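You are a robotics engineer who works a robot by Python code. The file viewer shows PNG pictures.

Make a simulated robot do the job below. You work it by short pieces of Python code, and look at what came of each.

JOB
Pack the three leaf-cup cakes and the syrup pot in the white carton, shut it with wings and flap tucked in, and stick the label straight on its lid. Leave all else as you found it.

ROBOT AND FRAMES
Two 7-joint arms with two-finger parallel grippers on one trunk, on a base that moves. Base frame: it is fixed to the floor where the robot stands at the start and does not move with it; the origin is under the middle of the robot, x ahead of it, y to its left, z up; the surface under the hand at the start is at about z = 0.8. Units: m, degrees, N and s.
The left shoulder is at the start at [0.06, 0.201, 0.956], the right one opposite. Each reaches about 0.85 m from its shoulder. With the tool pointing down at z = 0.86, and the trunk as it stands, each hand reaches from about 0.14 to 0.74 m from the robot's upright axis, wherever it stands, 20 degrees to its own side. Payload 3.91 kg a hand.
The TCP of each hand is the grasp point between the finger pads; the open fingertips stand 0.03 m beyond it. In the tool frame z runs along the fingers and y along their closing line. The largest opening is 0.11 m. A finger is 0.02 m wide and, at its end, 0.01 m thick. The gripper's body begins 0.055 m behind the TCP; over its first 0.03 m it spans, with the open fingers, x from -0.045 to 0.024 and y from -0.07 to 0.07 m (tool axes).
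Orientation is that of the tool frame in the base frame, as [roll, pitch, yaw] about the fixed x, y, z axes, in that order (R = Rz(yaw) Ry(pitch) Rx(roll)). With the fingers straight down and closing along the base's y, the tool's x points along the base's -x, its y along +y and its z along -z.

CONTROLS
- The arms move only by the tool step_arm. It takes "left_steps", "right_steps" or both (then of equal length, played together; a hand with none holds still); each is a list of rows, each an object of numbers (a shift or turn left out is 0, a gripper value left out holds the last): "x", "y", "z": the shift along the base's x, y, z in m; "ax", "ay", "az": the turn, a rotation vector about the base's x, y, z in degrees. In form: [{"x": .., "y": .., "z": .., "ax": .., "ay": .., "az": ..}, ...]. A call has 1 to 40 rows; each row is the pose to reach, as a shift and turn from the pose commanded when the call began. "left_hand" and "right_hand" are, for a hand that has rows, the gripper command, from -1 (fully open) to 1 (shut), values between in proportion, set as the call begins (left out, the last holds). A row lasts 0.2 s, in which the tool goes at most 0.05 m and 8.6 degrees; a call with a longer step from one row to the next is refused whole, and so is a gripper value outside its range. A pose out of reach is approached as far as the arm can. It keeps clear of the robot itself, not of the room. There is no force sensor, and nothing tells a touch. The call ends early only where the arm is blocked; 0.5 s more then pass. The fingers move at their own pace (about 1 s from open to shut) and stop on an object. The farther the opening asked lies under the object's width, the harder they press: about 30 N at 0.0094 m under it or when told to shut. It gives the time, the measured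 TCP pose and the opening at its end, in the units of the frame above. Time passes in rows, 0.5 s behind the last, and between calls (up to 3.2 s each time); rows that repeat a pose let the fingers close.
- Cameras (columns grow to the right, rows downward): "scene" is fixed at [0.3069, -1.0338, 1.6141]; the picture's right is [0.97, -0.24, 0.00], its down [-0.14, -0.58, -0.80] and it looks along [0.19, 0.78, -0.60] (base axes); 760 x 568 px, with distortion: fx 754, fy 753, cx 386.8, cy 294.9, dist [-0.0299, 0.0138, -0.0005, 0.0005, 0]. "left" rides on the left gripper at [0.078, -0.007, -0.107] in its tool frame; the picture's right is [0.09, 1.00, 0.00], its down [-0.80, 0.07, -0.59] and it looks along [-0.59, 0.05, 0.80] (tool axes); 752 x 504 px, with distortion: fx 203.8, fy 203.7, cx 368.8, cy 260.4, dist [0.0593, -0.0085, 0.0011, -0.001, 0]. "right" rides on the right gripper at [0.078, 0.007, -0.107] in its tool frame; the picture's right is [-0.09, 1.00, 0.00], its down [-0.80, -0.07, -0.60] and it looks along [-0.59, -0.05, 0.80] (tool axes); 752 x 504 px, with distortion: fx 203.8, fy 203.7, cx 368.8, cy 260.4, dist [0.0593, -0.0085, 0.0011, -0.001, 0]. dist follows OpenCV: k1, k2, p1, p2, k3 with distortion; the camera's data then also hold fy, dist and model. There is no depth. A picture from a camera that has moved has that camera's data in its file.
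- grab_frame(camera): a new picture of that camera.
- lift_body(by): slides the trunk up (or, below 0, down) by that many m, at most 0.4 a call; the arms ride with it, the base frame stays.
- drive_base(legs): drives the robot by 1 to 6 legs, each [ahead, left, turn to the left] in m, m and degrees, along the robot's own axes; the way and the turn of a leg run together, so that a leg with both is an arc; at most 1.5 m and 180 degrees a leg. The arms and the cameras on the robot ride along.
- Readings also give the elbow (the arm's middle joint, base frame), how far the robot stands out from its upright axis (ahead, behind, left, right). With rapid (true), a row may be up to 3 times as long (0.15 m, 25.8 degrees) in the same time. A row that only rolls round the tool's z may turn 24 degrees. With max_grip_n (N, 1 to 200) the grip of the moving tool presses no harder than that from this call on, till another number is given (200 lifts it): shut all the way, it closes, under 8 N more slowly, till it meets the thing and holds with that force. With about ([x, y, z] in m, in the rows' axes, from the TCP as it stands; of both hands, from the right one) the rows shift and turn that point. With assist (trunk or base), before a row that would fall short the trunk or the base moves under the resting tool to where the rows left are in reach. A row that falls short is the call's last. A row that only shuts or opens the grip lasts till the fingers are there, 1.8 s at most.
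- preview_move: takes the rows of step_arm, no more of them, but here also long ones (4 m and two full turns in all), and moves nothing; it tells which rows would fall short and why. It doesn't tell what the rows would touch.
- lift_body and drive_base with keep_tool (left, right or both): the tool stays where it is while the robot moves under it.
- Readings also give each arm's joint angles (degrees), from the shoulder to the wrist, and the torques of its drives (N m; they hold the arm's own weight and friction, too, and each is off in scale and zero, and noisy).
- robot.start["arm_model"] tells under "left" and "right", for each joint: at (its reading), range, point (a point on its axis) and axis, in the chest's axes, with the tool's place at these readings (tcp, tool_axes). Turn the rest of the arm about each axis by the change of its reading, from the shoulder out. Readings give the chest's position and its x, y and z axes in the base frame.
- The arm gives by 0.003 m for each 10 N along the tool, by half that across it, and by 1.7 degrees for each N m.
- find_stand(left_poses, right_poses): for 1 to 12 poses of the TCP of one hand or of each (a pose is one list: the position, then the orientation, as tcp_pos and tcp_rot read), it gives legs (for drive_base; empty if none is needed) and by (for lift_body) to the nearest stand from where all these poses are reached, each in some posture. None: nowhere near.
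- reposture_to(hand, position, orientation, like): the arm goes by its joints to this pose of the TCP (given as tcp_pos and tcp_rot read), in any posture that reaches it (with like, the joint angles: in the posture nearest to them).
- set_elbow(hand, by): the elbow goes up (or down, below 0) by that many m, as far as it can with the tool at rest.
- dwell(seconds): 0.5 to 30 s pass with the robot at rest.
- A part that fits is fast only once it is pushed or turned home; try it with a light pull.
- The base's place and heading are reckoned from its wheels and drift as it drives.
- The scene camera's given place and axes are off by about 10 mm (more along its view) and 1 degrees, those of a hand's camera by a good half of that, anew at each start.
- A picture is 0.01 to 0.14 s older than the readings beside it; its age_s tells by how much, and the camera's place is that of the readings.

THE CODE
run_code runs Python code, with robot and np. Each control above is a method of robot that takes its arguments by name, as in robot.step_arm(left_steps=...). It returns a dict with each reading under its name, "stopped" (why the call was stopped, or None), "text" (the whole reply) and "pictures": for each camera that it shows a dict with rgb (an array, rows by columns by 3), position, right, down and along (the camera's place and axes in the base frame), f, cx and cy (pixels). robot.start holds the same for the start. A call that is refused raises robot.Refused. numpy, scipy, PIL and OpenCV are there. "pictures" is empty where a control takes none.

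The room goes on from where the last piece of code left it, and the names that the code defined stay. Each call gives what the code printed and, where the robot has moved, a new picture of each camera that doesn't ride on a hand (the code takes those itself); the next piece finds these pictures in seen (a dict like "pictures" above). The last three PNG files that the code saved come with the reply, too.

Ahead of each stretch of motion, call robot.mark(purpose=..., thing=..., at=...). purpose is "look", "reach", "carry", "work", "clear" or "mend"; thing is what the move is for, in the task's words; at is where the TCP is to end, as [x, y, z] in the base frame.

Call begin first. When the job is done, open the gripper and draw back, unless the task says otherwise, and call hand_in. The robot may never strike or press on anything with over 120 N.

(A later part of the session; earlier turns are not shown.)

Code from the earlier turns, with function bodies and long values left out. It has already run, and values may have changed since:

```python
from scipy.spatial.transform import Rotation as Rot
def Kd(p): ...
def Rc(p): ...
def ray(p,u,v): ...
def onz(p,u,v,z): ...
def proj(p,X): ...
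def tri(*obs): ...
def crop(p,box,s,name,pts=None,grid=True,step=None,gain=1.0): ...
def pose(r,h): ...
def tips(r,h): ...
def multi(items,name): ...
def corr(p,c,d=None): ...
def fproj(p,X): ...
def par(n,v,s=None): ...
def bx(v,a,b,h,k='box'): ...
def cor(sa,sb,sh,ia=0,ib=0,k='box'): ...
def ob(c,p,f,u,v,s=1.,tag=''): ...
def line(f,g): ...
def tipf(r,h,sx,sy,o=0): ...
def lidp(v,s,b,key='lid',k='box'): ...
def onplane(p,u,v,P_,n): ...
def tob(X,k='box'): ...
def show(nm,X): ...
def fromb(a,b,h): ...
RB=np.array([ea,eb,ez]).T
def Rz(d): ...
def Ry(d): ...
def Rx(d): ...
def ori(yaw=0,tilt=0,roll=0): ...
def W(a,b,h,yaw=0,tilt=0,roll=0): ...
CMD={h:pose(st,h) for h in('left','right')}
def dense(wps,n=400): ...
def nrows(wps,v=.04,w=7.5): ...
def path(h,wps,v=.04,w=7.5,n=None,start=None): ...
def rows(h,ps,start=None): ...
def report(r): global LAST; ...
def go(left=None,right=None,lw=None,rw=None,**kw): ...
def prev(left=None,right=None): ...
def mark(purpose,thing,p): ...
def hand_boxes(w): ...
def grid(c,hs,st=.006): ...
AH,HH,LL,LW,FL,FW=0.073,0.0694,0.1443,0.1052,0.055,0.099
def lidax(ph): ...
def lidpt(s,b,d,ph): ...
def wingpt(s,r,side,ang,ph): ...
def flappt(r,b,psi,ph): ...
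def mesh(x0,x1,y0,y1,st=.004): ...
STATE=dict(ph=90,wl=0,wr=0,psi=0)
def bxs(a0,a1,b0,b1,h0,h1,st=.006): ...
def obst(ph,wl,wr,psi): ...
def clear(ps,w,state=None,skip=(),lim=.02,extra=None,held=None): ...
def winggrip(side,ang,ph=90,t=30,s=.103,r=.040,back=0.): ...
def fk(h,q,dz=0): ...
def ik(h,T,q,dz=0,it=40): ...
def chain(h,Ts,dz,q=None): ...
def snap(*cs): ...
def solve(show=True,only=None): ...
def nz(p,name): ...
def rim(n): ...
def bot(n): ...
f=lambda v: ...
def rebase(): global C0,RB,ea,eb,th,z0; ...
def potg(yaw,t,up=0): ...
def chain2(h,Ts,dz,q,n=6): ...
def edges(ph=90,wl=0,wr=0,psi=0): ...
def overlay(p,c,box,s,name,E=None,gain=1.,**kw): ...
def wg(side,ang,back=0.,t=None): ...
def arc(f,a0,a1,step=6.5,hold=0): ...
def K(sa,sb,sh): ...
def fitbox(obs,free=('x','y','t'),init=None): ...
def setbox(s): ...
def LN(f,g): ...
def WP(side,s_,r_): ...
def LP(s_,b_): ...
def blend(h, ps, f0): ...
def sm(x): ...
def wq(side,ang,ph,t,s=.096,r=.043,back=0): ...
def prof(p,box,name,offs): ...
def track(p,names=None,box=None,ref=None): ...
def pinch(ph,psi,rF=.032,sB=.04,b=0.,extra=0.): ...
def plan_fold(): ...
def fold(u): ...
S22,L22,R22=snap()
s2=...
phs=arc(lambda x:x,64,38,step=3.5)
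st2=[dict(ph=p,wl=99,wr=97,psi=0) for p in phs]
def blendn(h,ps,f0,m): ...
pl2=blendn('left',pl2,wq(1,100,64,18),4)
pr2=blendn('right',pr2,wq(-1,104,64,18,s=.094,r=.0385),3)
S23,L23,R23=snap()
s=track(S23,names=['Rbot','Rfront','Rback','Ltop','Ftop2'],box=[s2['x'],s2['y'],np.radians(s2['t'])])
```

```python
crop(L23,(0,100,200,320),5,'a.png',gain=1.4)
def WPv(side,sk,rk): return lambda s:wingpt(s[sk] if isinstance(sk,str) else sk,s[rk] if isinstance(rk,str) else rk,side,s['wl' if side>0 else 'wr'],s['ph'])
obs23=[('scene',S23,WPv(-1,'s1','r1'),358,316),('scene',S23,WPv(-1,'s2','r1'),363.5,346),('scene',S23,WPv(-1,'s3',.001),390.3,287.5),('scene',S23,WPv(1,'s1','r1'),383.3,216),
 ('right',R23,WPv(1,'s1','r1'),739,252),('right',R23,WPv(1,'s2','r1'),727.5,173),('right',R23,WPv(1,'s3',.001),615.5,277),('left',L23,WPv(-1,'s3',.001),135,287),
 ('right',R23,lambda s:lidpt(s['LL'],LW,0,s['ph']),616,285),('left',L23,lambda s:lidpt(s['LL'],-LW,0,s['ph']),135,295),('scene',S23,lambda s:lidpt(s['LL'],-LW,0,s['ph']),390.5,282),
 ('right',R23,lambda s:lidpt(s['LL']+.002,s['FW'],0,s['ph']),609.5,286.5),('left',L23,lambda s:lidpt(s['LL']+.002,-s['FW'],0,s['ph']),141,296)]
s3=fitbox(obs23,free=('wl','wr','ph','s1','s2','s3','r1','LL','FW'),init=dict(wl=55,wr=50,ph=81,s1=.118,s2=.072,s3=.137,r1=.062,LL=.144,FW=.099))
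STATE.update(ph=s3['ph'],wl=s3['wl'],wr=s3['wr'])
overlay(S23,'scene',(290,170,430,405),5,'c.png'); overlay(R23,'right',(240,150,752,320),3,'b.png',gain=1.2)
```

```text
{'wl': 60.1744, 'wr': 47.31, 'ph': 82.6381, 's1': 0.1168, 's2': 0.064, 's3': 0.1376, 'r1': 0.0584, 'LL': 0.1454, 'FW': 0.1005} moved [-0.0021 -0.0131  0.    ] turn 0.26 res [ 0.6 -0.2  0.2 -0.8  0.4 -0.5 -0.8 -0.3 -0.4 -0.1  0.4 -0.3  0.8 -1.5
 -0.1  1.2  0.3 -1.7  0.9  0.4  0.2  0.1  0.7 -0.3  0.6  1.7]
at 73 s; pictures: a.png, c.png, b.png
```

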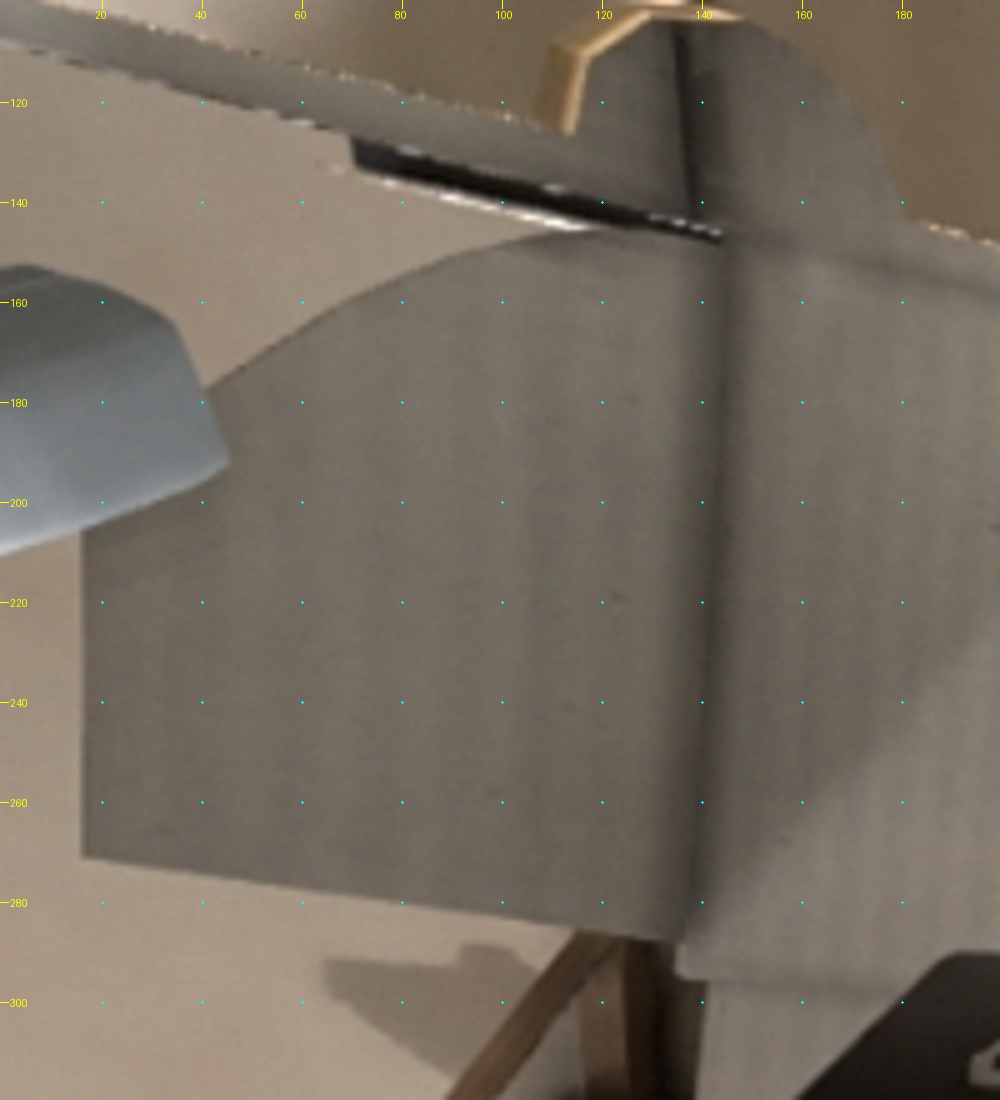

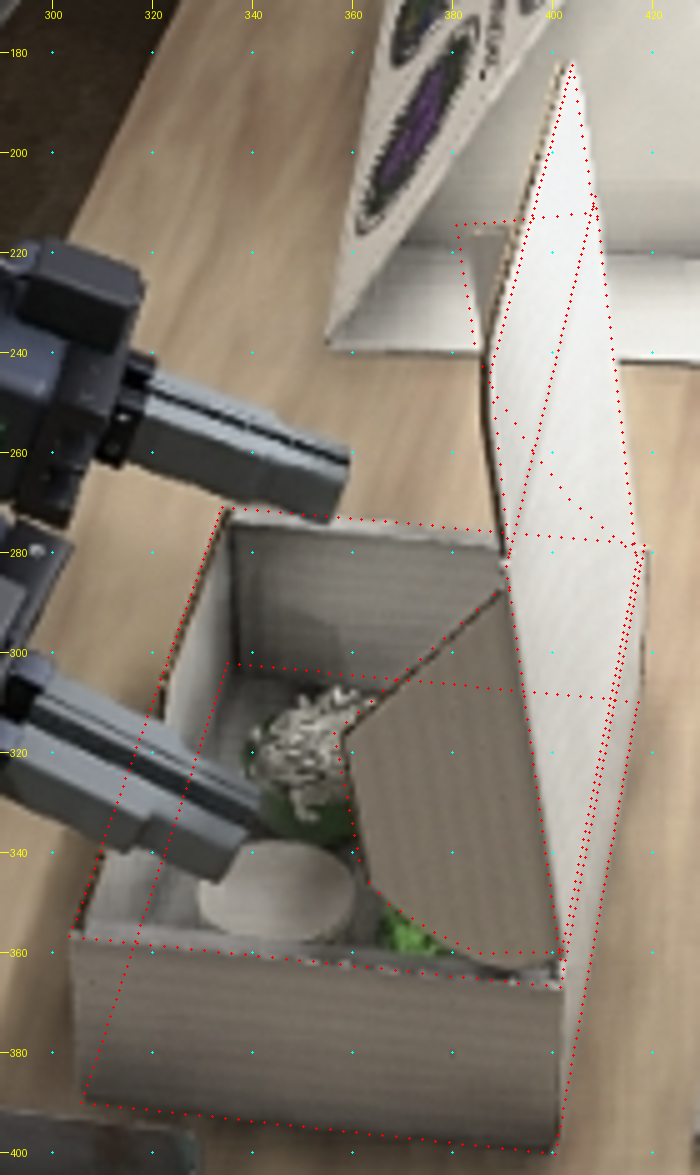

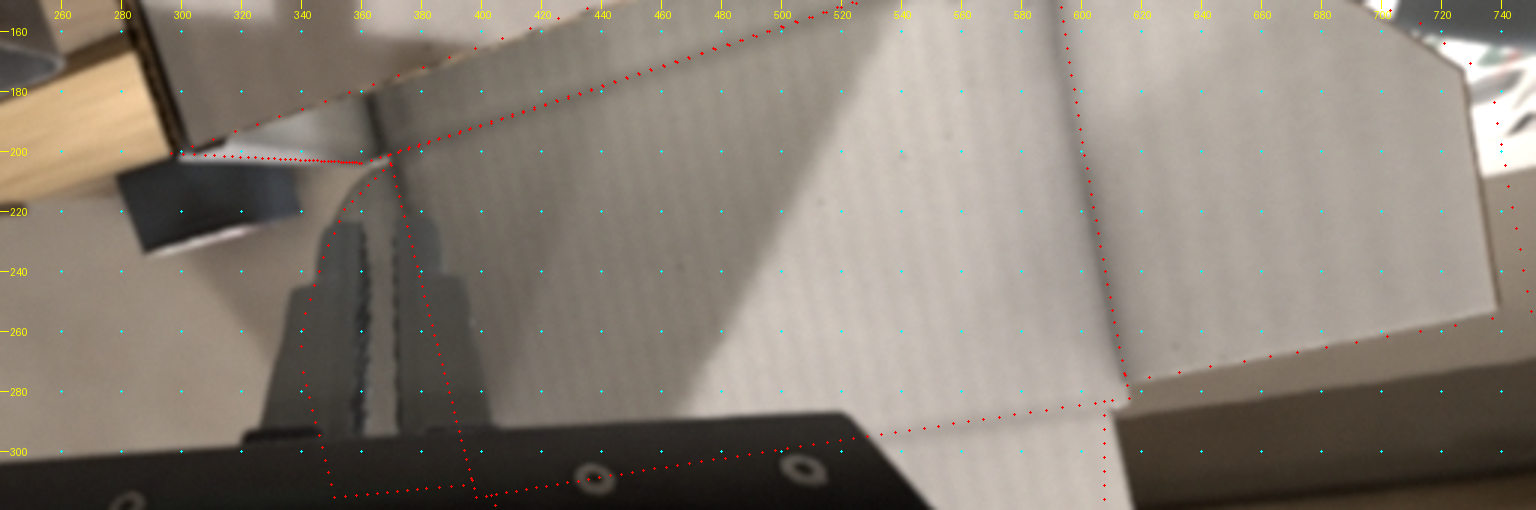

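```python
q=corr(L23,'left'); ph0=STATE['ph']
o=fromb(*wingpt(0,0,-1,STATE['wr'],ph0)); e1=fromb(*wingpt(1,0,-1,STATE['wr'],ph0))-o; e2=fromb(*wingpt(0,1,-1,STATE['wr'],ph0))-o
for u,v in[(140,147),(115,146),(95,149),(70,159),(41,177),(16,205),(16,271)]:
    X=onplane(q,u,v,o,np.cross(e1,e2))-o; print(round(X@e1,4),round(X@e2,4))
WING=np.array([(0.002,0),(0.006,0.012),(0.013,0.023),(0.025,0.035),(0.044,0.048),(0.064,0.0584),(0.117,0.0584),(0.1376,0.001),(.1376,0)]); LL=.145; FW=.1005
AL,AR=STATE['wl'],STATE['wr']
def wz(side,ang,ph,s=.094,r=.04,t=None,back=0): return wq(side,ang,ph,(18 if side>0 else 16) if t is None else t,s=s,r=r,back=back)
wl_=[wz(1,AL+12,ph0,.092,.098,t=32),wz(1,AL,ph0,.096,.072,t=21),wz(1,AL,ph0)]
wr_=[wz(-1,AR+15,ph0,.092,.1,t=32),wz(-1,AR,ph0,.096,.072,t=20),wz(-1,AR,ph0)]
n=max(len(path('left',wl_,v=.025)),len(path('right',wr_,v=.025)))
pl=path('left',wl_,v=.025,n=n); pr=path('right',wr_,v=.025,n=n); print(n)
clear(pl,.04); clear(pr,.04); prev(pl,pr)
```

```text
0.0011 0.0018
0.0068 0.0157
0.0138 0.0256
0.0264 0.037
0.0442 0.0489
0.0671 0.0584
0.1162 0.0587
13
clear [((0.0187, 10), ('tip', 'wl')), ((0.0193, 10), ('fing', 'wl')), ((0.0197, 0), ('tip', 'walls'))]
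clear [((0.0189, 10), ('tip', 'wr')), ((0.0197, 11), ('fing', 'wr'))]
every row is in reach
at 73 s; pictures: scene
```

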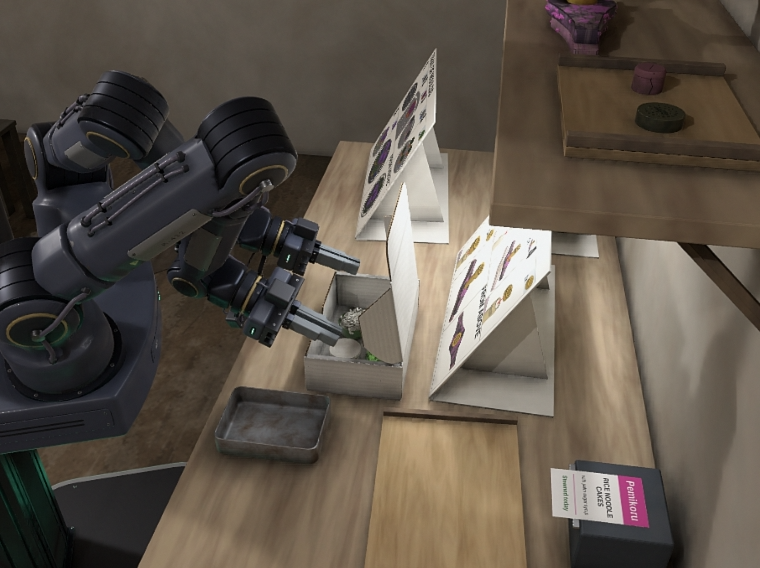

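```python
WING=np.array([(0.001,0),(0.0068,0.0157),(0.0138,0.0256),(0.0264,0.037),(0.0442,0.0489),(0.067,0.0584),(0.117,0.0584),(0.1376,0.001),(.1376,0)])
mark('mend','wings of the carton',pr[-1][0])
r24=go(pl,pr,lw=.036,rw=.036)
S24,L24,R24=snap()
s=track(S24,names=['Rbot','Rfront','Rback','Ltop','Ftop','Ftop2'])
overlay(L24,'left',(270,100,470,310),5,'a.png',gain=1.3); overlay(R24,'right',(270,100,470,310),5,'b.png',gain=1.3)
```

```text
t 75.9 stopped None
left box [0.0141 0.1289 0.1863] err [-0.0013 -0.0008  0.0009] ang 0.2 w 0.0356 [-55.6, 61.1, -66.5, 86.8, -117.5, -53.5, 103.5]
right box [ 0.0225 -0.1378  0.186 ] err [-0.0001  0.0001 -0.0006] ang 0.2 w 0.0362 [10.5, 18.8, 14.0, 112.4, -39.9, 33.3, 6.6]
moved [-0.0023 -0.0121  0.    ] turn 0.31 [('Rbot', -1.0), ('Rbot', 0.2), ('Rfront', 0.6), ('Rfront', -0.0), ('Rback', -0.1), ('Rback', 0.0), ('Ltop', 3.5), ('Ftop', -0.1), ('Ftop', -0.0), ('Ftop2', -0.1), ('Ftop2', 0.1)]
at 76 s; pictures: scene, a.png, b.png
```

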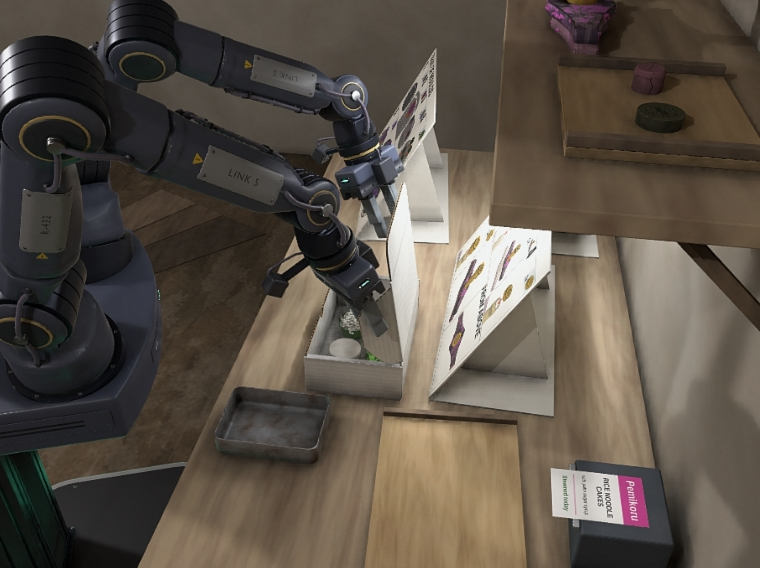

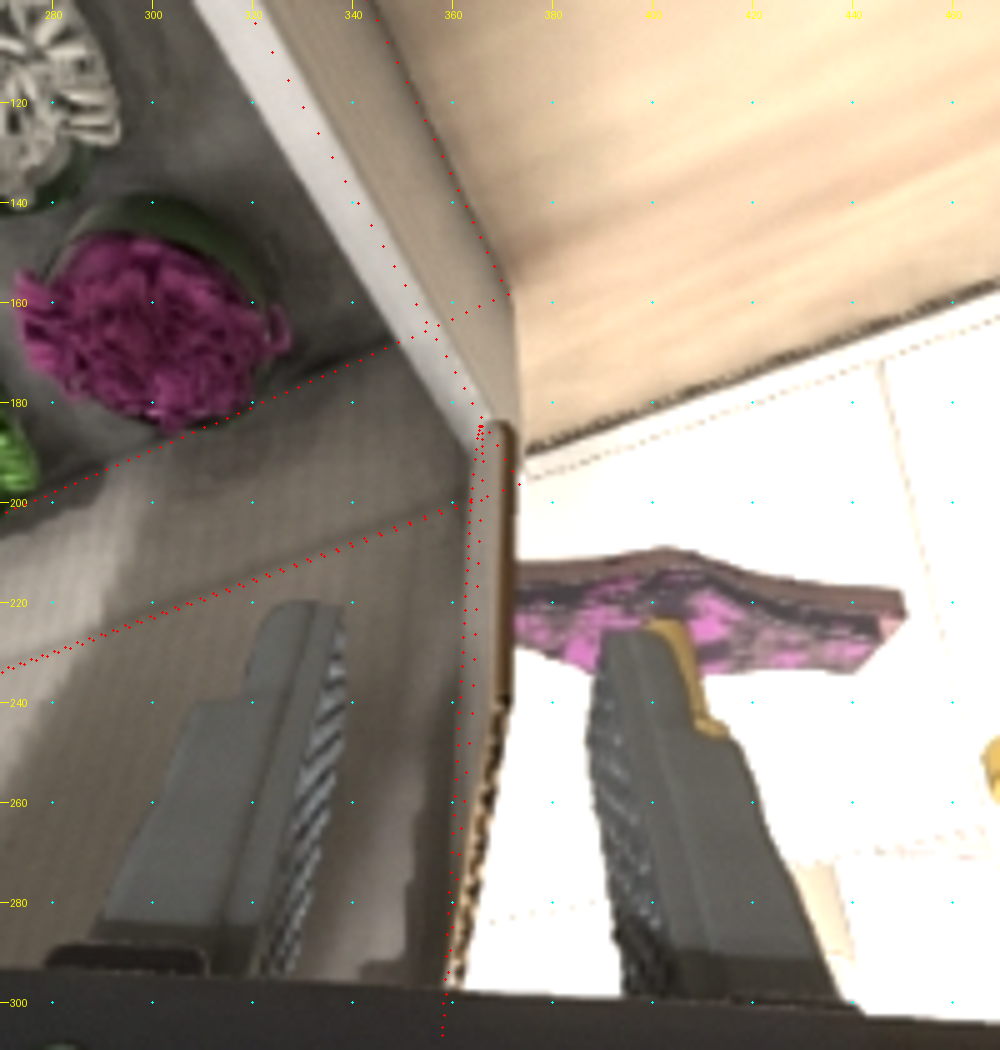

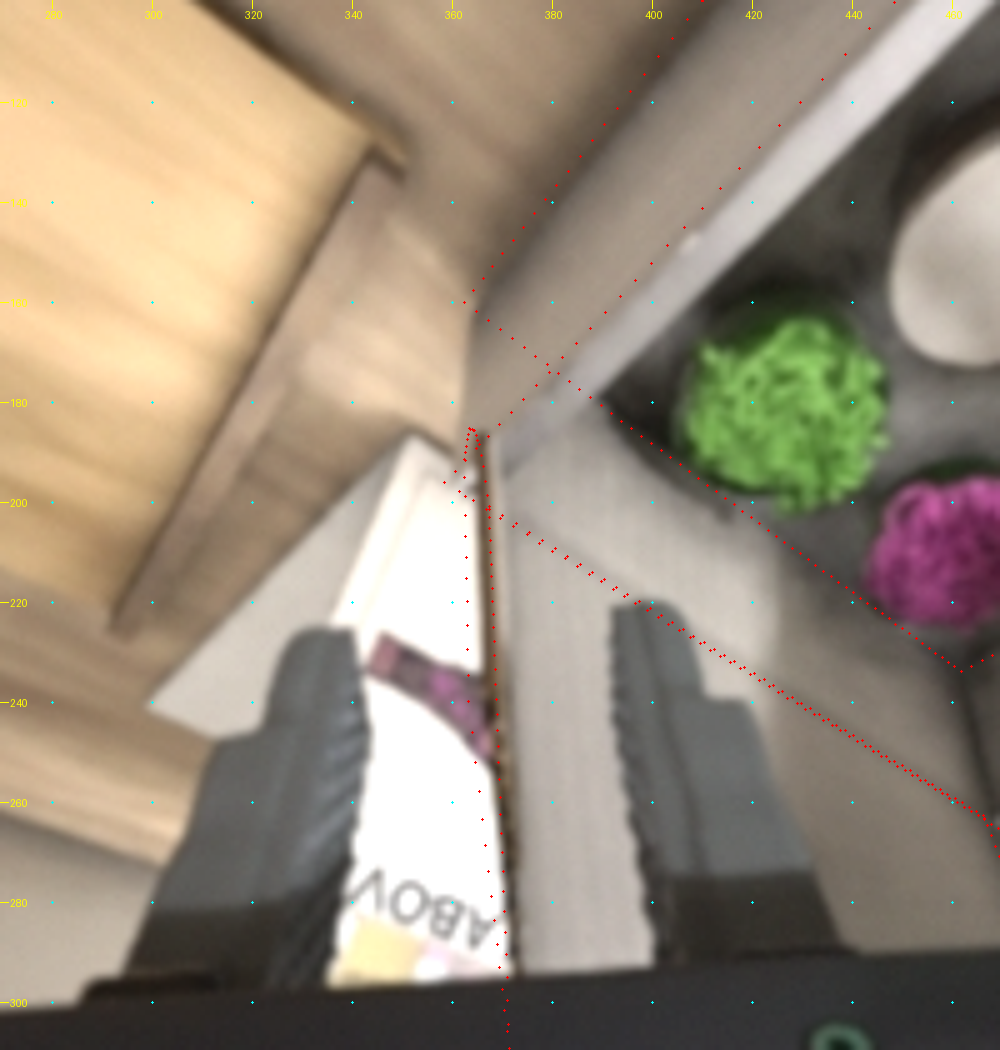

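```python
def seqf(u):  # 0..1 fold, lid follows
    return AL+(99-AL)*min(1,u/52),AR+(99-AR)*min(1,u/52),np.interp(u,[0,20,52,72],[ph0,ph0-1,73,52])
us=arc(lambda x:x,0,72,step=5.5)
S3=[seqf(u) for u in us]
pl=[wz(1,a,p) for a,b,p in S3]; pr=[wz(-1,b,p) for a,b,p in S3]; sts=[dict(ph=p,wl=a,wr=b,psi=0) for a,b,p in S3]
phs=arc(lambda x:x,52,37,step=3.5)
pl2=[wz(1,99,p) for p in phs]; pr2=[wz(-1,99,p) for p in phs]; st2=[dict(ph=p,wl=99,wr=99,psi=0) for p in phs]
clear(pl+pl2,.003,sts+st2,skip=['wl']); clear(pr+pr2,.003,sts+st2,skip=['wr'])
rest=[wz(-1,99,37,back=.04),W(-.11,-.16,.19,25,40),W(-.07,-.09,.25,70,12),W(-.04,0,.245,90,0),pinch(37,60)[0]]
print(len(pl),len(pl2)); prev(pl+pl2,pr+pr2+rest)
print(r24['text'])
for h,ps in(('left',pl+pl2),('right',pr+pr2)):
    q=r24[h+'_joint angles']
    for i,T in enumerate(ps):
        q,e,pts=ik(h,T,q,.11,it=12)
        if i%4==3 or i==len(ps)-1: print(h,i,q.round(),round(e,4),tob(pts[3]).round(2))
```

```text
clear [((0.0143, 21), ('tip', 'walls')), ((0.0194, 21), ('back', 'flap'))]
clear [((0.0145, 21), ('tip', 'walls')), ((0.0159, 10), ('back', 'flap'))]
15 7
left hand would fall short: row 20, 21, 22, 23, 24, 25, 26, 27 (row 20: joint 5 at its end (1 is at the shoulder); short by 0.008 m and 3.0 degrees; another posture of the arm reaches the last pose; with assist the robot looks for a place from which the rows are in reach)
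time_s: 75.9
left_tcp_pos: [0.5702, 0.0272, 0.9883]
left_tcp_rot: [176.0, 24.5, 127.5]
left_grip_width: 0.0356
left_joint angles: [-55.6, 61.1, -66.5, 86.8, -117.5, -53.5, 103.5]
left_joint torques: [-4.04, -12.81, -4.19, -3.69, 0.44, 0.33, -0.17]
left_elbow: [0.2259, 0.0278, 1.3038]
right_tcp_pos: [0.4813, -0.2244, 0.988]
right_tcp_rot: [-174.5, 21.4, -156.8]
right_grip_width: 0.0362
right_joint angles: [10.5, 18.8, 14.0, 112.4, -39.9, 33.3, 6.6]
right_joint torques: [-3.5, -8.62, 1.95, -5.77, -0.32, -0.3, 0.09]
right_elbow: [0.1666, -0.3312, 1.3625]
left joints allow a turn about the tool's z of: [300.0, -70.0]
right joints allow a turn about the tool's z of: [240.0, -200.0]
trunk travel left (down, up): [-0.51, 0.08]
robot x, y, heading: [-0.0032, 0.0021, 0.2]
stands out: [0.61, 0.287, 0.297, 0.401]
chest position: [0.0022, -0.0011, 1.0654]
chest axes: [[1.0, 0.0, -0.0021], [0.0, 1.0, 0.0009], [0.0021, -0.0009, 1.0]]
left 3 [ -62.   66.  -73.   90. -110.  -52.  115.] 0.0 [-0.31 -0.04  0.49]
left 7 [ -69.   70.  -76.   99. -100.  -44.  124.] 0.0 [-0.33 -0.08  0.48]
left 11 [-74.  69. -70. 114. -63. -32.  99.] 0.0 [-0.35 -0.09  0.48]
left 15 [-76.  82. -70. 123. -28. -46.  78.] 0.0 [-0.34 -0.13  0.42]
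left 19 [-74.  91. -63. 126.  -2. -59.  67.] 0.0 [-0.33 -0.15  0.37]
left 21 [-73.  91. -60. 126.   3. -62.  62.] 0.0 [-0.32 -0.14  0.37]
right 3 [ -1.  20.   6. 115. -50.  33.  39.] 0.0 [-0.23 -0.33  0.56]
right 7 [-17.  22.  -4. 119. -69.  35.  84.] 0.0 [-0.24 -0.29  0.57]
right 11 [ -30.   29.  -11.  129. -100.   41.  137.] 0.0 [-0.24 -0.24  0.57]
right 15 [ -22.   39.    2.  135. -120.   63.  161.] 0.0 [-0.19 -0.21  0.54]
right 19 [  -7.   56.   17.  137. -132.   94.  168.] 0.0 [-0.11 -0.2   0.45]
right 21 [  -2.   61.   21.  137. -136.  102.  166.] 0.0 [-0.09 -0.21  0.42]
at 76 s; pictures: scene
```

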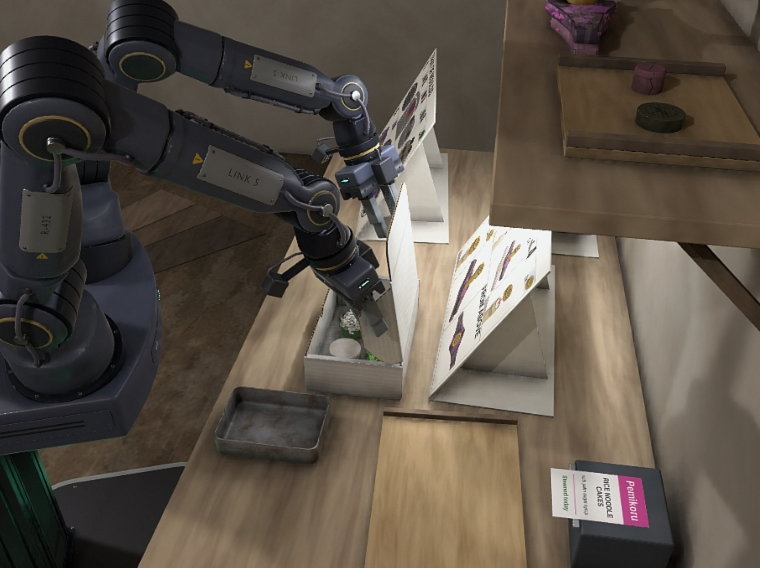

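```python
def build(knots,phk,angL=99,angR=99,end=37,lagR=0):
    S3=[(AL+(angL-AL)*min(1,u/52),AR+(angR-AR)*min(1,u/52),np.interp(u,knots,phk)) for u in arc(lambda x:x,0,knots[-1],step=5.5)]
    phs=arc(lambda x:x,phk[-1],end,step=3.5)
    return [wz(1,a,p) for a,b,p in S3],[wz(-1,b,p) for a,b,p in S3],[wz(1,angL,p) for p in phs],[wz(-1,angR,p) for p in phs]
for kn,pk,aL in[([0,20,52,72],[ph0,ph0-1,73,52],99),([0,45,52,84],[ph0,ph0,81,52],99),([0,52,66],[ph0,68,52],99),([0,45,52,84],[ph0,ph0,81,52],95),([0,45,52,84],[ph0,ph0,81,52],103)]:
    a,b,c,d=build(kn,pk,aL); print(kn,aL,len(a),len(c)); prev(a+c,b+d); prev(left=a+c)
```

```text
[0, 20, 52, 72] 99 15 7
left hand would fall short: row 20, 21, 22 (row 20: joint 5 at its end (1 is at the shoulder); short by 0.008 m and 3.0 degrees; another posture of the arm reaches the last pose; with assist the robot looks for a place from which the rows are in reach)
every row is in reach
[0, 45, 52, 84] 99 17 7
left hand would fall short: row 22, 23, 24 (row 22: joint 5 at its end (1 is at the shoulder); short by 0.008 m and 3.0 degrees; another posture of the arm reaches the last pose; with assist the robot looks for a place from which the rows are in reach)
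every row is in reach
[0, 52, 66] 99 14 7
left hand would fall short: row 19, 20, 21 (row 19: joint 5 at its end (1 is at the shoulder); short by 0.009 m and 4.0 degrees; another posture of the arm reaches the last pose; with assist the robot looks for a place from which the rows are in reach)
every row is in reach
[0, 45, 52, 84] 95 17 7
every row is in reach
every row is in reach
[0, 45, 52, 84] 103 17 7
left hand would fall short: row 22, 23, 24 (row 22: joint 5 at its end (1 is at the shoulder); short by 0.006 m and 2.0 degrees; another posture of the arm reaches the last pose; with assist the robot looks for a place from which the rows are in reach)
every row is in reach
at 76 s; pictures: scene
```

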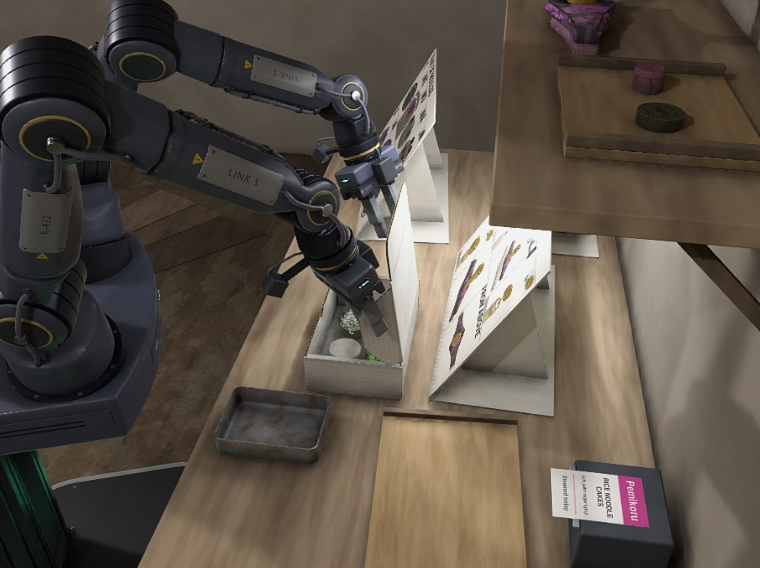

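```python
for kn,pk in[([0,45,52,84],[ph0,ph0,81,52]),([0,20,52,72],[ph0,ph0-1,73,52])]:
  for aL,aR in[(94,99),(96,99),(97,99),(98,99),(97,97),(99,96)]:
    a,b,c,d=build(kn,pk,aL,aR,end=38)
    rest=[wz(-1,aR,38,back=.04),W(-.11,-.16,.19,25,40),W(-.07,-.09,.25,70,12),W(-.04,0,.245,90,0),pinch(37,60)[0]]
    print(kn,aL,aR,len(a),len(c),end=' '); prev(a+c,b+d+rest)
```

```text
[0, 45, 52, 84] 94 99 17 6 left hand would fall short: row 21, 22, 23, 24, 25, 26, 27, 28 (row 21: joint 5 at its end (1 is at the shoulder); short by 0.006 m and 3.0 degrees; another posture of the arm reaches the last pose; with assist the robot looks for a place from which the rows are in reach)
[0, 45, 52, 84] 96 99 17 6 left hand would fall short: row 21, 22, 23, 24, 25, 26, 27, 28 (row 21: joint 5 at its end (1 is at the shoulder); short by 0.006 m and 3.0 degrees; another posture of the arm reaches the last pose; with assist the robot looks for a place from which the rows are in reach)
[0, 45, 52, 84] 97 99 17 6 left hand would fall short: row 21, 22, 23, 24, 25, 26, 27, 28 (row 21: joint 5 at its end (1 is at the shoulder); short by 0.005 m and 2.0 degrees; another posture of the arm reaches the last pose; with assist the robot looks for a place from which the rows are in reach)
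[0, 45, 52, 84] 98 99 17 6 left hand would fall short: row 21, 22, 23, 24, 25, 26, 27, 28 (row 21: joint 5 at its end (1 is at the shoulder); short by 0.005 m and 2.0 degrees; another posture of the arm reaches the last pose; with assist the robot looks for a place from which the rows are in reach)
[0, 45, 52, 84] 97 97 17 6 left hand would fall short: row 21, 22, 23, 24, 25, 26, 27, 28 (row 21: joint 5 at its end (1 is at the shoulder); short by 0.005 m and 2.0 degrees; another posture of the arm reaches the last pose; with assist the robot looks for a place from which the rows are in reach)
[0, 45, 52, 84] 99 96 17 6 left hand would fall short: row 21, 22, 23, 24, 25, 26, 27, 28 (row 21: joint 5 at its end (1 is at the shoulder); short by 0.005 m and 2.0 degrees; another posture of the arm reaches the last pose; with assist the robot looks for a place from which the rows are in reach)
[0, 20, 52, 72] 94 99 15 6 every row is in reach
[0, 20, 52, 72] 96 99 15 6 left hand would fall short: row 19, 20, 21, 22, 23, 24, 25, 26 (row 19: joint 5 at its end (1 is at the shoulder); short by 0.007 m and 3.0 degrees; another posture of the arm reaches the last pose; with assist the robot looks for a place from which the rows are in reach)
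[0, 20, 52, 72] 97 99 15 6 left hand would fall short: row 19, 20, 21, 22, 23, 24, 25, 26 (row 19: joint 5 at its end (1 is at the shoulder); short by 0.006 m and 2.0 degrees; another posture of the arm reaches the last pose; with assist the robot looks for a place from which the rows are in reach)
[0, 20, 52, 72] 98 99 15 6 left hand would fall short: row 19, 20, 21, 22, 23, 24, 25, 26 (row 19: joint 5 at its end (1 is at the shoulder); short by 0.006 m and 2.0 degrees; another posture of the arm reaches the last pose; with assist the robot looks for a place from which the rows are in reach)
[0, 20, 52, 72] 97 97 15 6 left hand would fall short: row 19, 20, 21, 22, 23, 24, 25, 26 (row 19: joint 5 at its end (1 is at the shoulder); short by 0.006 m and 2.0 degrees; another posture of the arm reaches the last pose; with assist the robot looks for a place from which the rows are in reach)
[0, 20, 52, 72] 99 96 15 6 left hand would fall short: row 19, 20, 21, 22, 23, 24, 25, 26 (row 19: joint 5 at its end (1 is at the shoulder); short by 0.006 m and 2.0 degrees; another posture of the arm reaches the last pose; with assist the robot looks for a place from which the rows are in reach)
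at 76 s; pictures: scene
```

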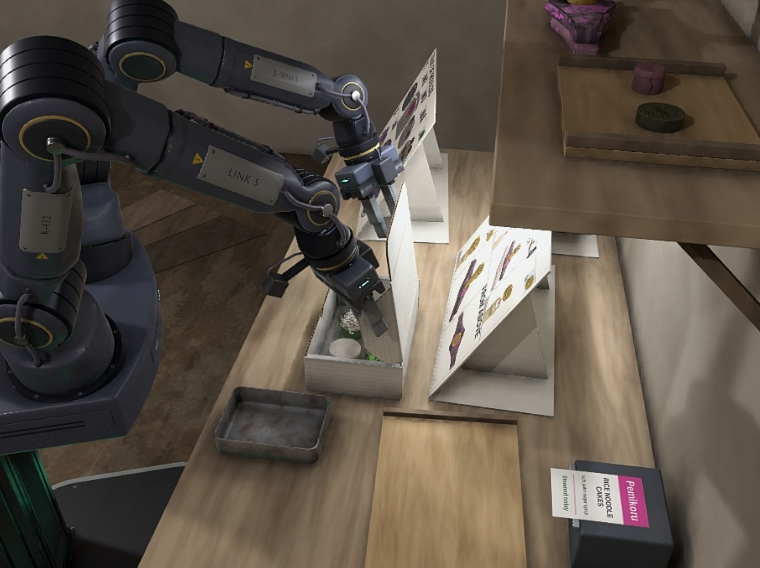

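```python
def push_r(ang,ph,gap=0.,s=.098,r=.04,yaw=90,tilt=33,up=0):
    Rm=ori(yaw,tilt); Rb=RB.T@Rm; P_=wingpt(s,r,-1,ang,ph)
    es,ed=lidax(ph); a=np.radians(ang); nout=-np.sin(a)*np.array([0,1,0])-np.cos(a)*ed
    pen=abs(.0095*Rb[:,1]@nout)
    E=P_+nout*(pen+.0012+gap)+[0,0,up]
    return fromb(*(E-Rb@[-.01,0,.03])),Rm
AR=50.
a1=path('right',[wz(-1,47.3,ph0,back=.042,t=20)],v=.02)
a2=path('right',[push_r(AR,ph0,gap=.014,up=.026,yaw=75,tilt=28),push_r(AR,ph0,gap=.003)],v=.02,start=a1[-1])
clear(a1,.036,dict(STATE,wr=50));clear(a2,.0,dict(STATE,wr=50))
def build2(knots,phk,angL=98,angR=100,end=37):
    S3=[(AL+(angL-AL)*min(1,u/52),AR-3+(angR-AR+3)*min(1,u/52),np.interp(u,knots,phk)) for u in arc(lambda x:x,0,knots[-1],step=5.5)]
    phs=arc(lambda x:x,phk[-1],end,step=3.5)
    return [wz(1,a,p) for a,b,p in S3],[push_r(b,p) for a,b,p in S3],[wz(1,angL,p) for p in phs],[push_r(angR,p) for p in phs],[dict(ph=p,wl=a,wr=b,psi=0) for a,b,p in S3]+[dict(ph=p,wl=angL,wr=angR,psi=0) for p in phs]
for kn,pk in[([0,20,52,70],[ph0,ph0-1,75,56]),([0,45,52,80],[ph0,ph0,81,56])]:
  for aL in(95,98,101):
    a,b,c,d,sts=build2(kn,pk,aL)
    rest=[push_r(100,37,gap=.03,up=.03),W(-.05,-.12,.235,90,15),W(-.04,0,.245,90,0),pinch(37,60)[0]]
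    print(kn,aL,len(a),len(c),end=' '); prev([CMD['left']]*2+a+c,[a1[-1],a2[-1]]+b+d+rest)
clear(b+d,0,sts)
```

```text
clear [((0.0153, 0), ('tip', 'wr')), ((0.0169, 0), ('fing', 'wr'))]
clear [((0.0043, 8), ('tip', 'wr')), ((0.0135, 8), ('fing', 'wr'))]
[0, 20, 52, 70] 95 15 8 every row is in reach
[0, 20, 52, 70] 98 15 8 right hand would fall short: row 28, 29 (row 28: the arm would meet the other arm; short by 0.088 m and 11.0 degrees; another posture of the arm reaches the last pose; with assist the robot looks for a place from which the rows are in reach)
[0, 20, 52, 70] 101 15 8 every row is in reach
[0, 45, 52, 80] 95 17 8 every row is in reach
[0, 45, 52, 80] 98 17 8 right hand would fall short: row 30, 31 (row 30: the arm would meet the other arm; short by 0.087 m and 11.0 degrees; another posture of the arm reaches the last pose; with assist the robot looks for a place from which the rows are in reach)
[0, 45, 52, 80] 101 17 8 right hand would fall short: row 30, 31 (row 30: the arm would meet the other arm; short by 0.107 m and 13.0 degrees; another posture of the arm reaches the last pose; with assist the robot looks for a place from which the rows are in reach)
clear [((0.0011, 13), ('tip', 'wr')), ((0.0107, 0), ('fing', 'wr')), ((0.0152, 24), ('fing', 'lid')), ((0.0163, 24), ('tip', 'walls')), ((0.0189, 24), ('tip', 'lid')), ((0.0198, 19), ('back', 'flap'))]
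at 76 s; pictures: scene
```

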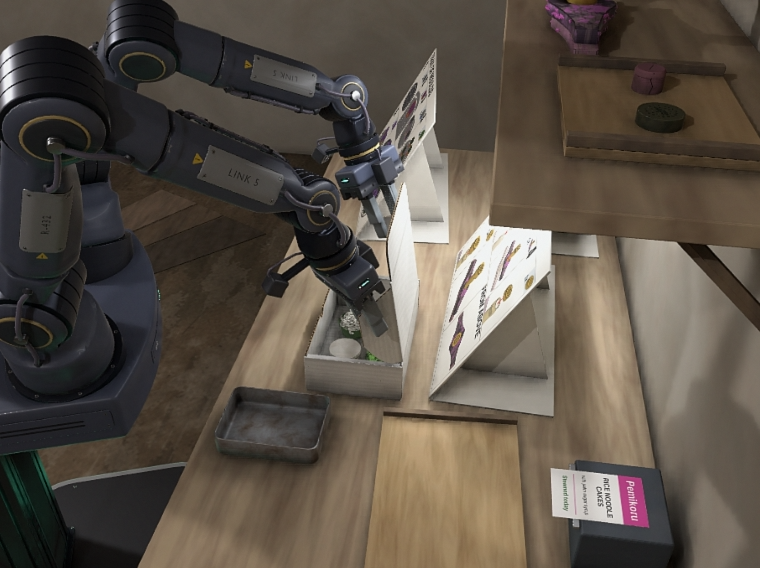

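```python
mark('mend','wings of the carton',a2[-1][0])
go(None,a1,lw=0)
go(right=a2,rw=0)
a,b,c,d,sts=build2([0,20,52,70],[ph0,ph0-1,75,56],98)
prev(a+c,b+d)
S25,L25,R25=snap()
s=track(S25,names=['Rfront','Rbot','Ftop','Ftop2'])
overlay(L25,'left',(270,100,470,310),5,'a.png',gain=1.3); overlay(R25,'right',(270,100,470,310),5,'b.png',gain=1.3,wr=50)
```

```text
t 77.1 stopped None
left box [0.0142 0.1287 0.1866] err [-0.0012 -0.0011  0.0012] ang 0.3 w 0.0022 [-55.7, 61.3, -66.5, 86.7, -117.6, -53.5, 103.8]
right box [ 0.004  -0.1497  0.223 ] err [-0.0016 -0.0006 -0.0006] ang 0.2 w 0.0362 [13.3, 10.0, 16.7, 116.1, -33.3, 32.8, 0.7]
t 79.3 stopped None
left box [0.0143 0.129  0.1859] err [-0.0011 -0.0007  0.0005] ang 0.3 w 0.0022 [-55.7, 61.2, -66.6, 86.7, -117.6, -53.5, 103.8]
right box [ 0.0358 -0.1641  0.1818] err [-0.0012 -0.0006 -0.0014] ang 0.3 w 0.0 [42.6, 27.3, 34.3, 99.3, -2.1, 48.5, -82.3]
every row is in reach
moved [-0.0042 -0.0143  0.    ] turn 1.26 [('Rfront', 0.3), ('Rfront', -0.1), ('Rbot', -0.3), ('Rbot', 0.5), ('Ftop', 0.1), ('Ftop', -0.4)]
at 79 s; pictures: scene, a.png, b.png
```

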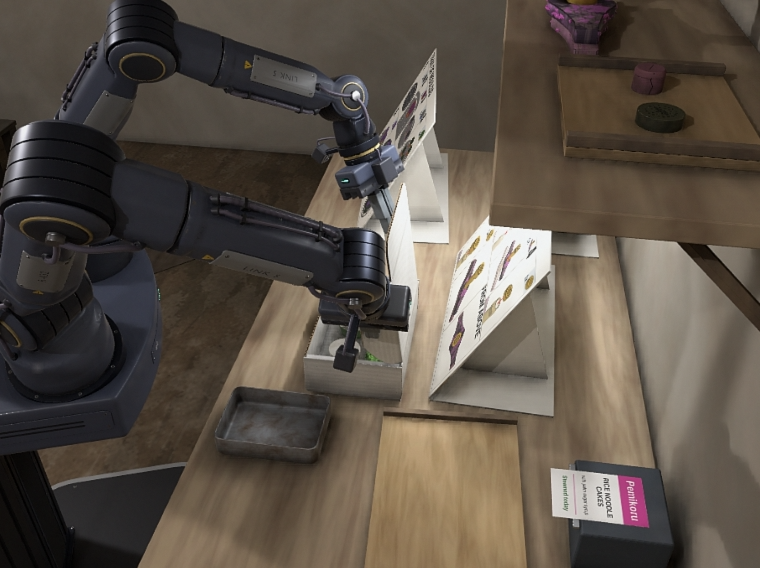

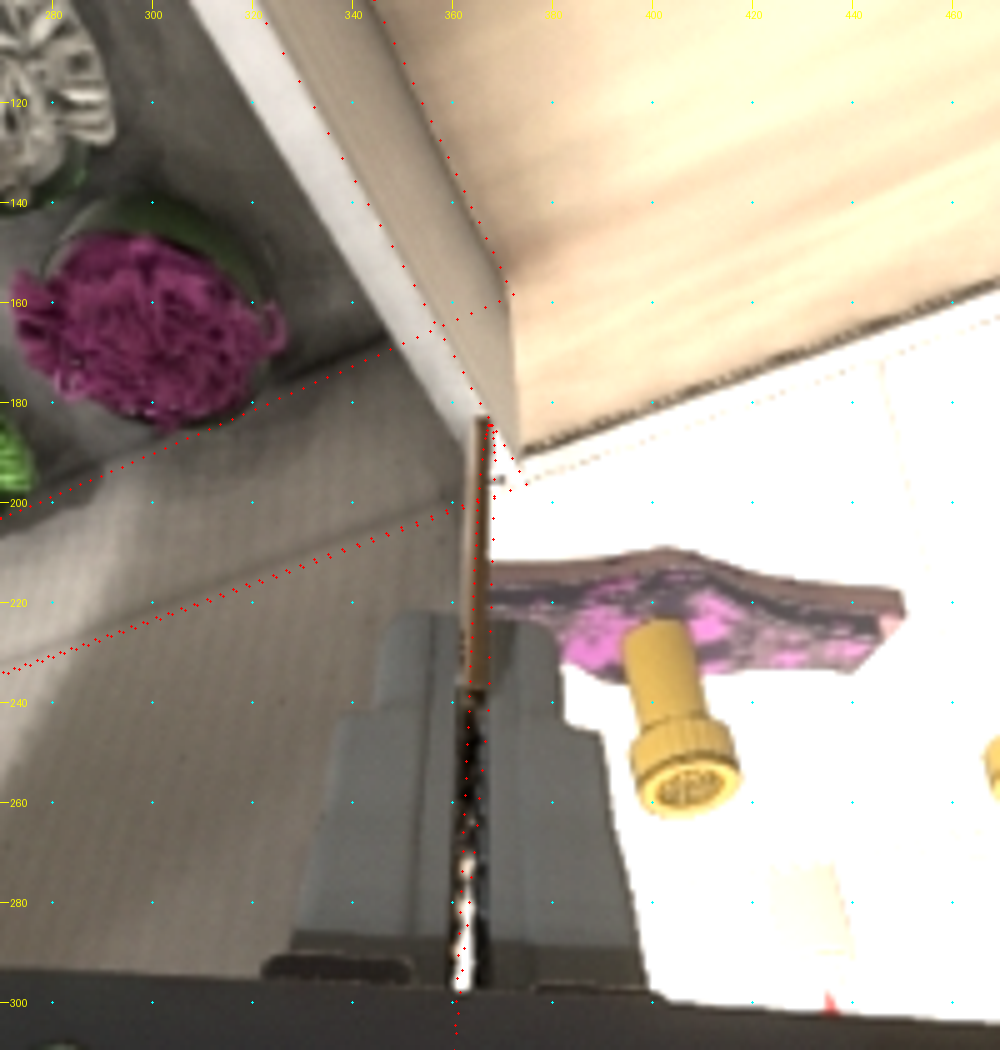

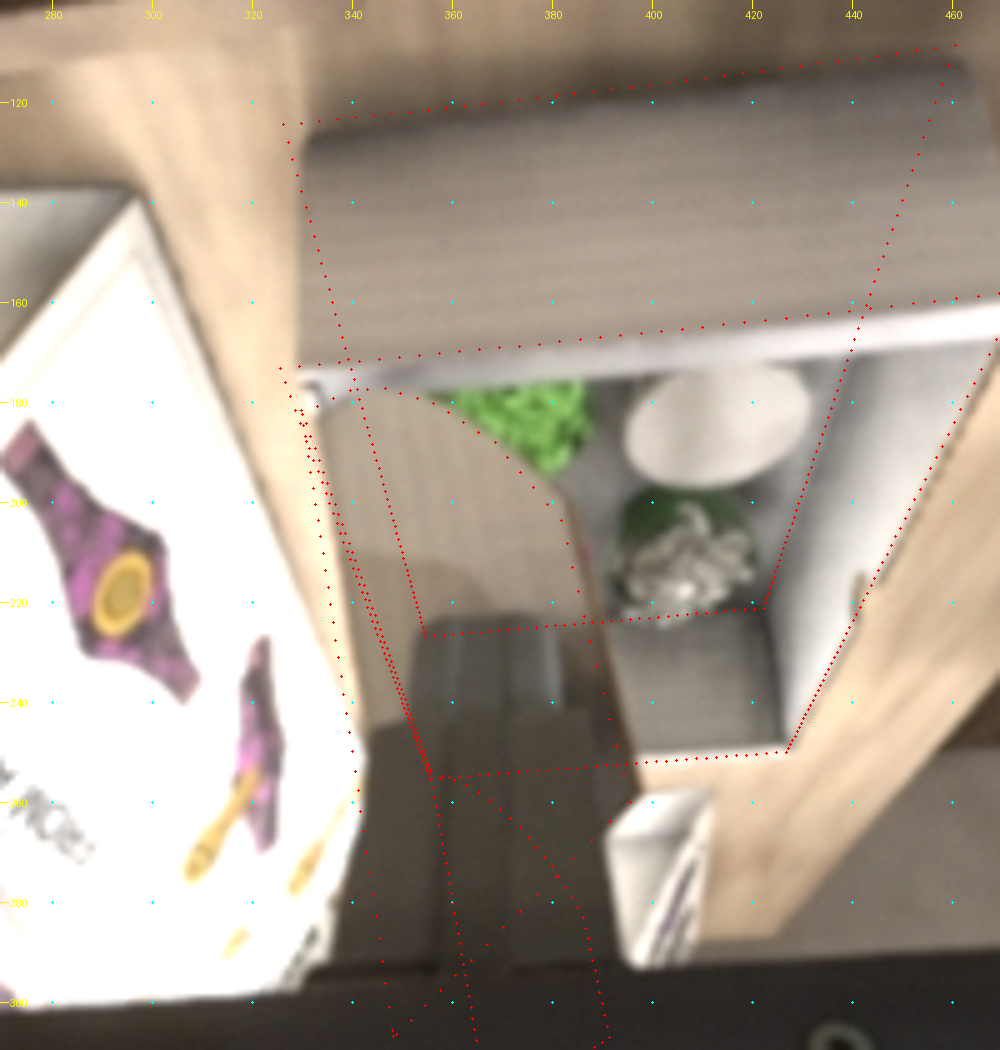

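```python
mark('work','wings and lid of the carton',a[-1][0])
r26=go(a,b)
STATE.update(ph=56,wl=98,wr=100)
S26,L26,R26=snap()
s=track(S26,names=['Rfront','Rbot','Rback','Ftop','Ftop2'])
overlay(L26,'left',(240,60,500,310),4,'a.png',gain=1.3); overlay(R26,'right',(260,100,500,310),5,'b.png',gain=1.1)
prev(c,d)
```

```text
t 82.8 stopped None
left box [-0.0348  0.1001  0.1433] err [ 0.0007  0.0018 -0.0004] ang 0.4 w 0.0022 [-74.6, 74.0, -69.8, 119.9, -40.0, -38.9, 80.7]
right box [-0.0154 -0.1264  0.1489] err [-0.0011 -0.0009  0.0009] ang 0.1 w 0.0 [39.1, 27.2, 33.6, 111.5, -3.2, 35.5, -78.3]
moved [-0.014  -0.0103  0.    ] turn 7.38 [('Rfront', -0.5), ('Rfront', -0.5), ('Rbot', 0.2), ('Rbot', -2.6), ('Rback', 0.2), ('Rback', 0.2), ('Ftop', 0.9), ('Ftop', -0.9), ('Ftop2', 0.3)]
every row is in reach
at 83 s; pictures: scene, a.png, b.png
```

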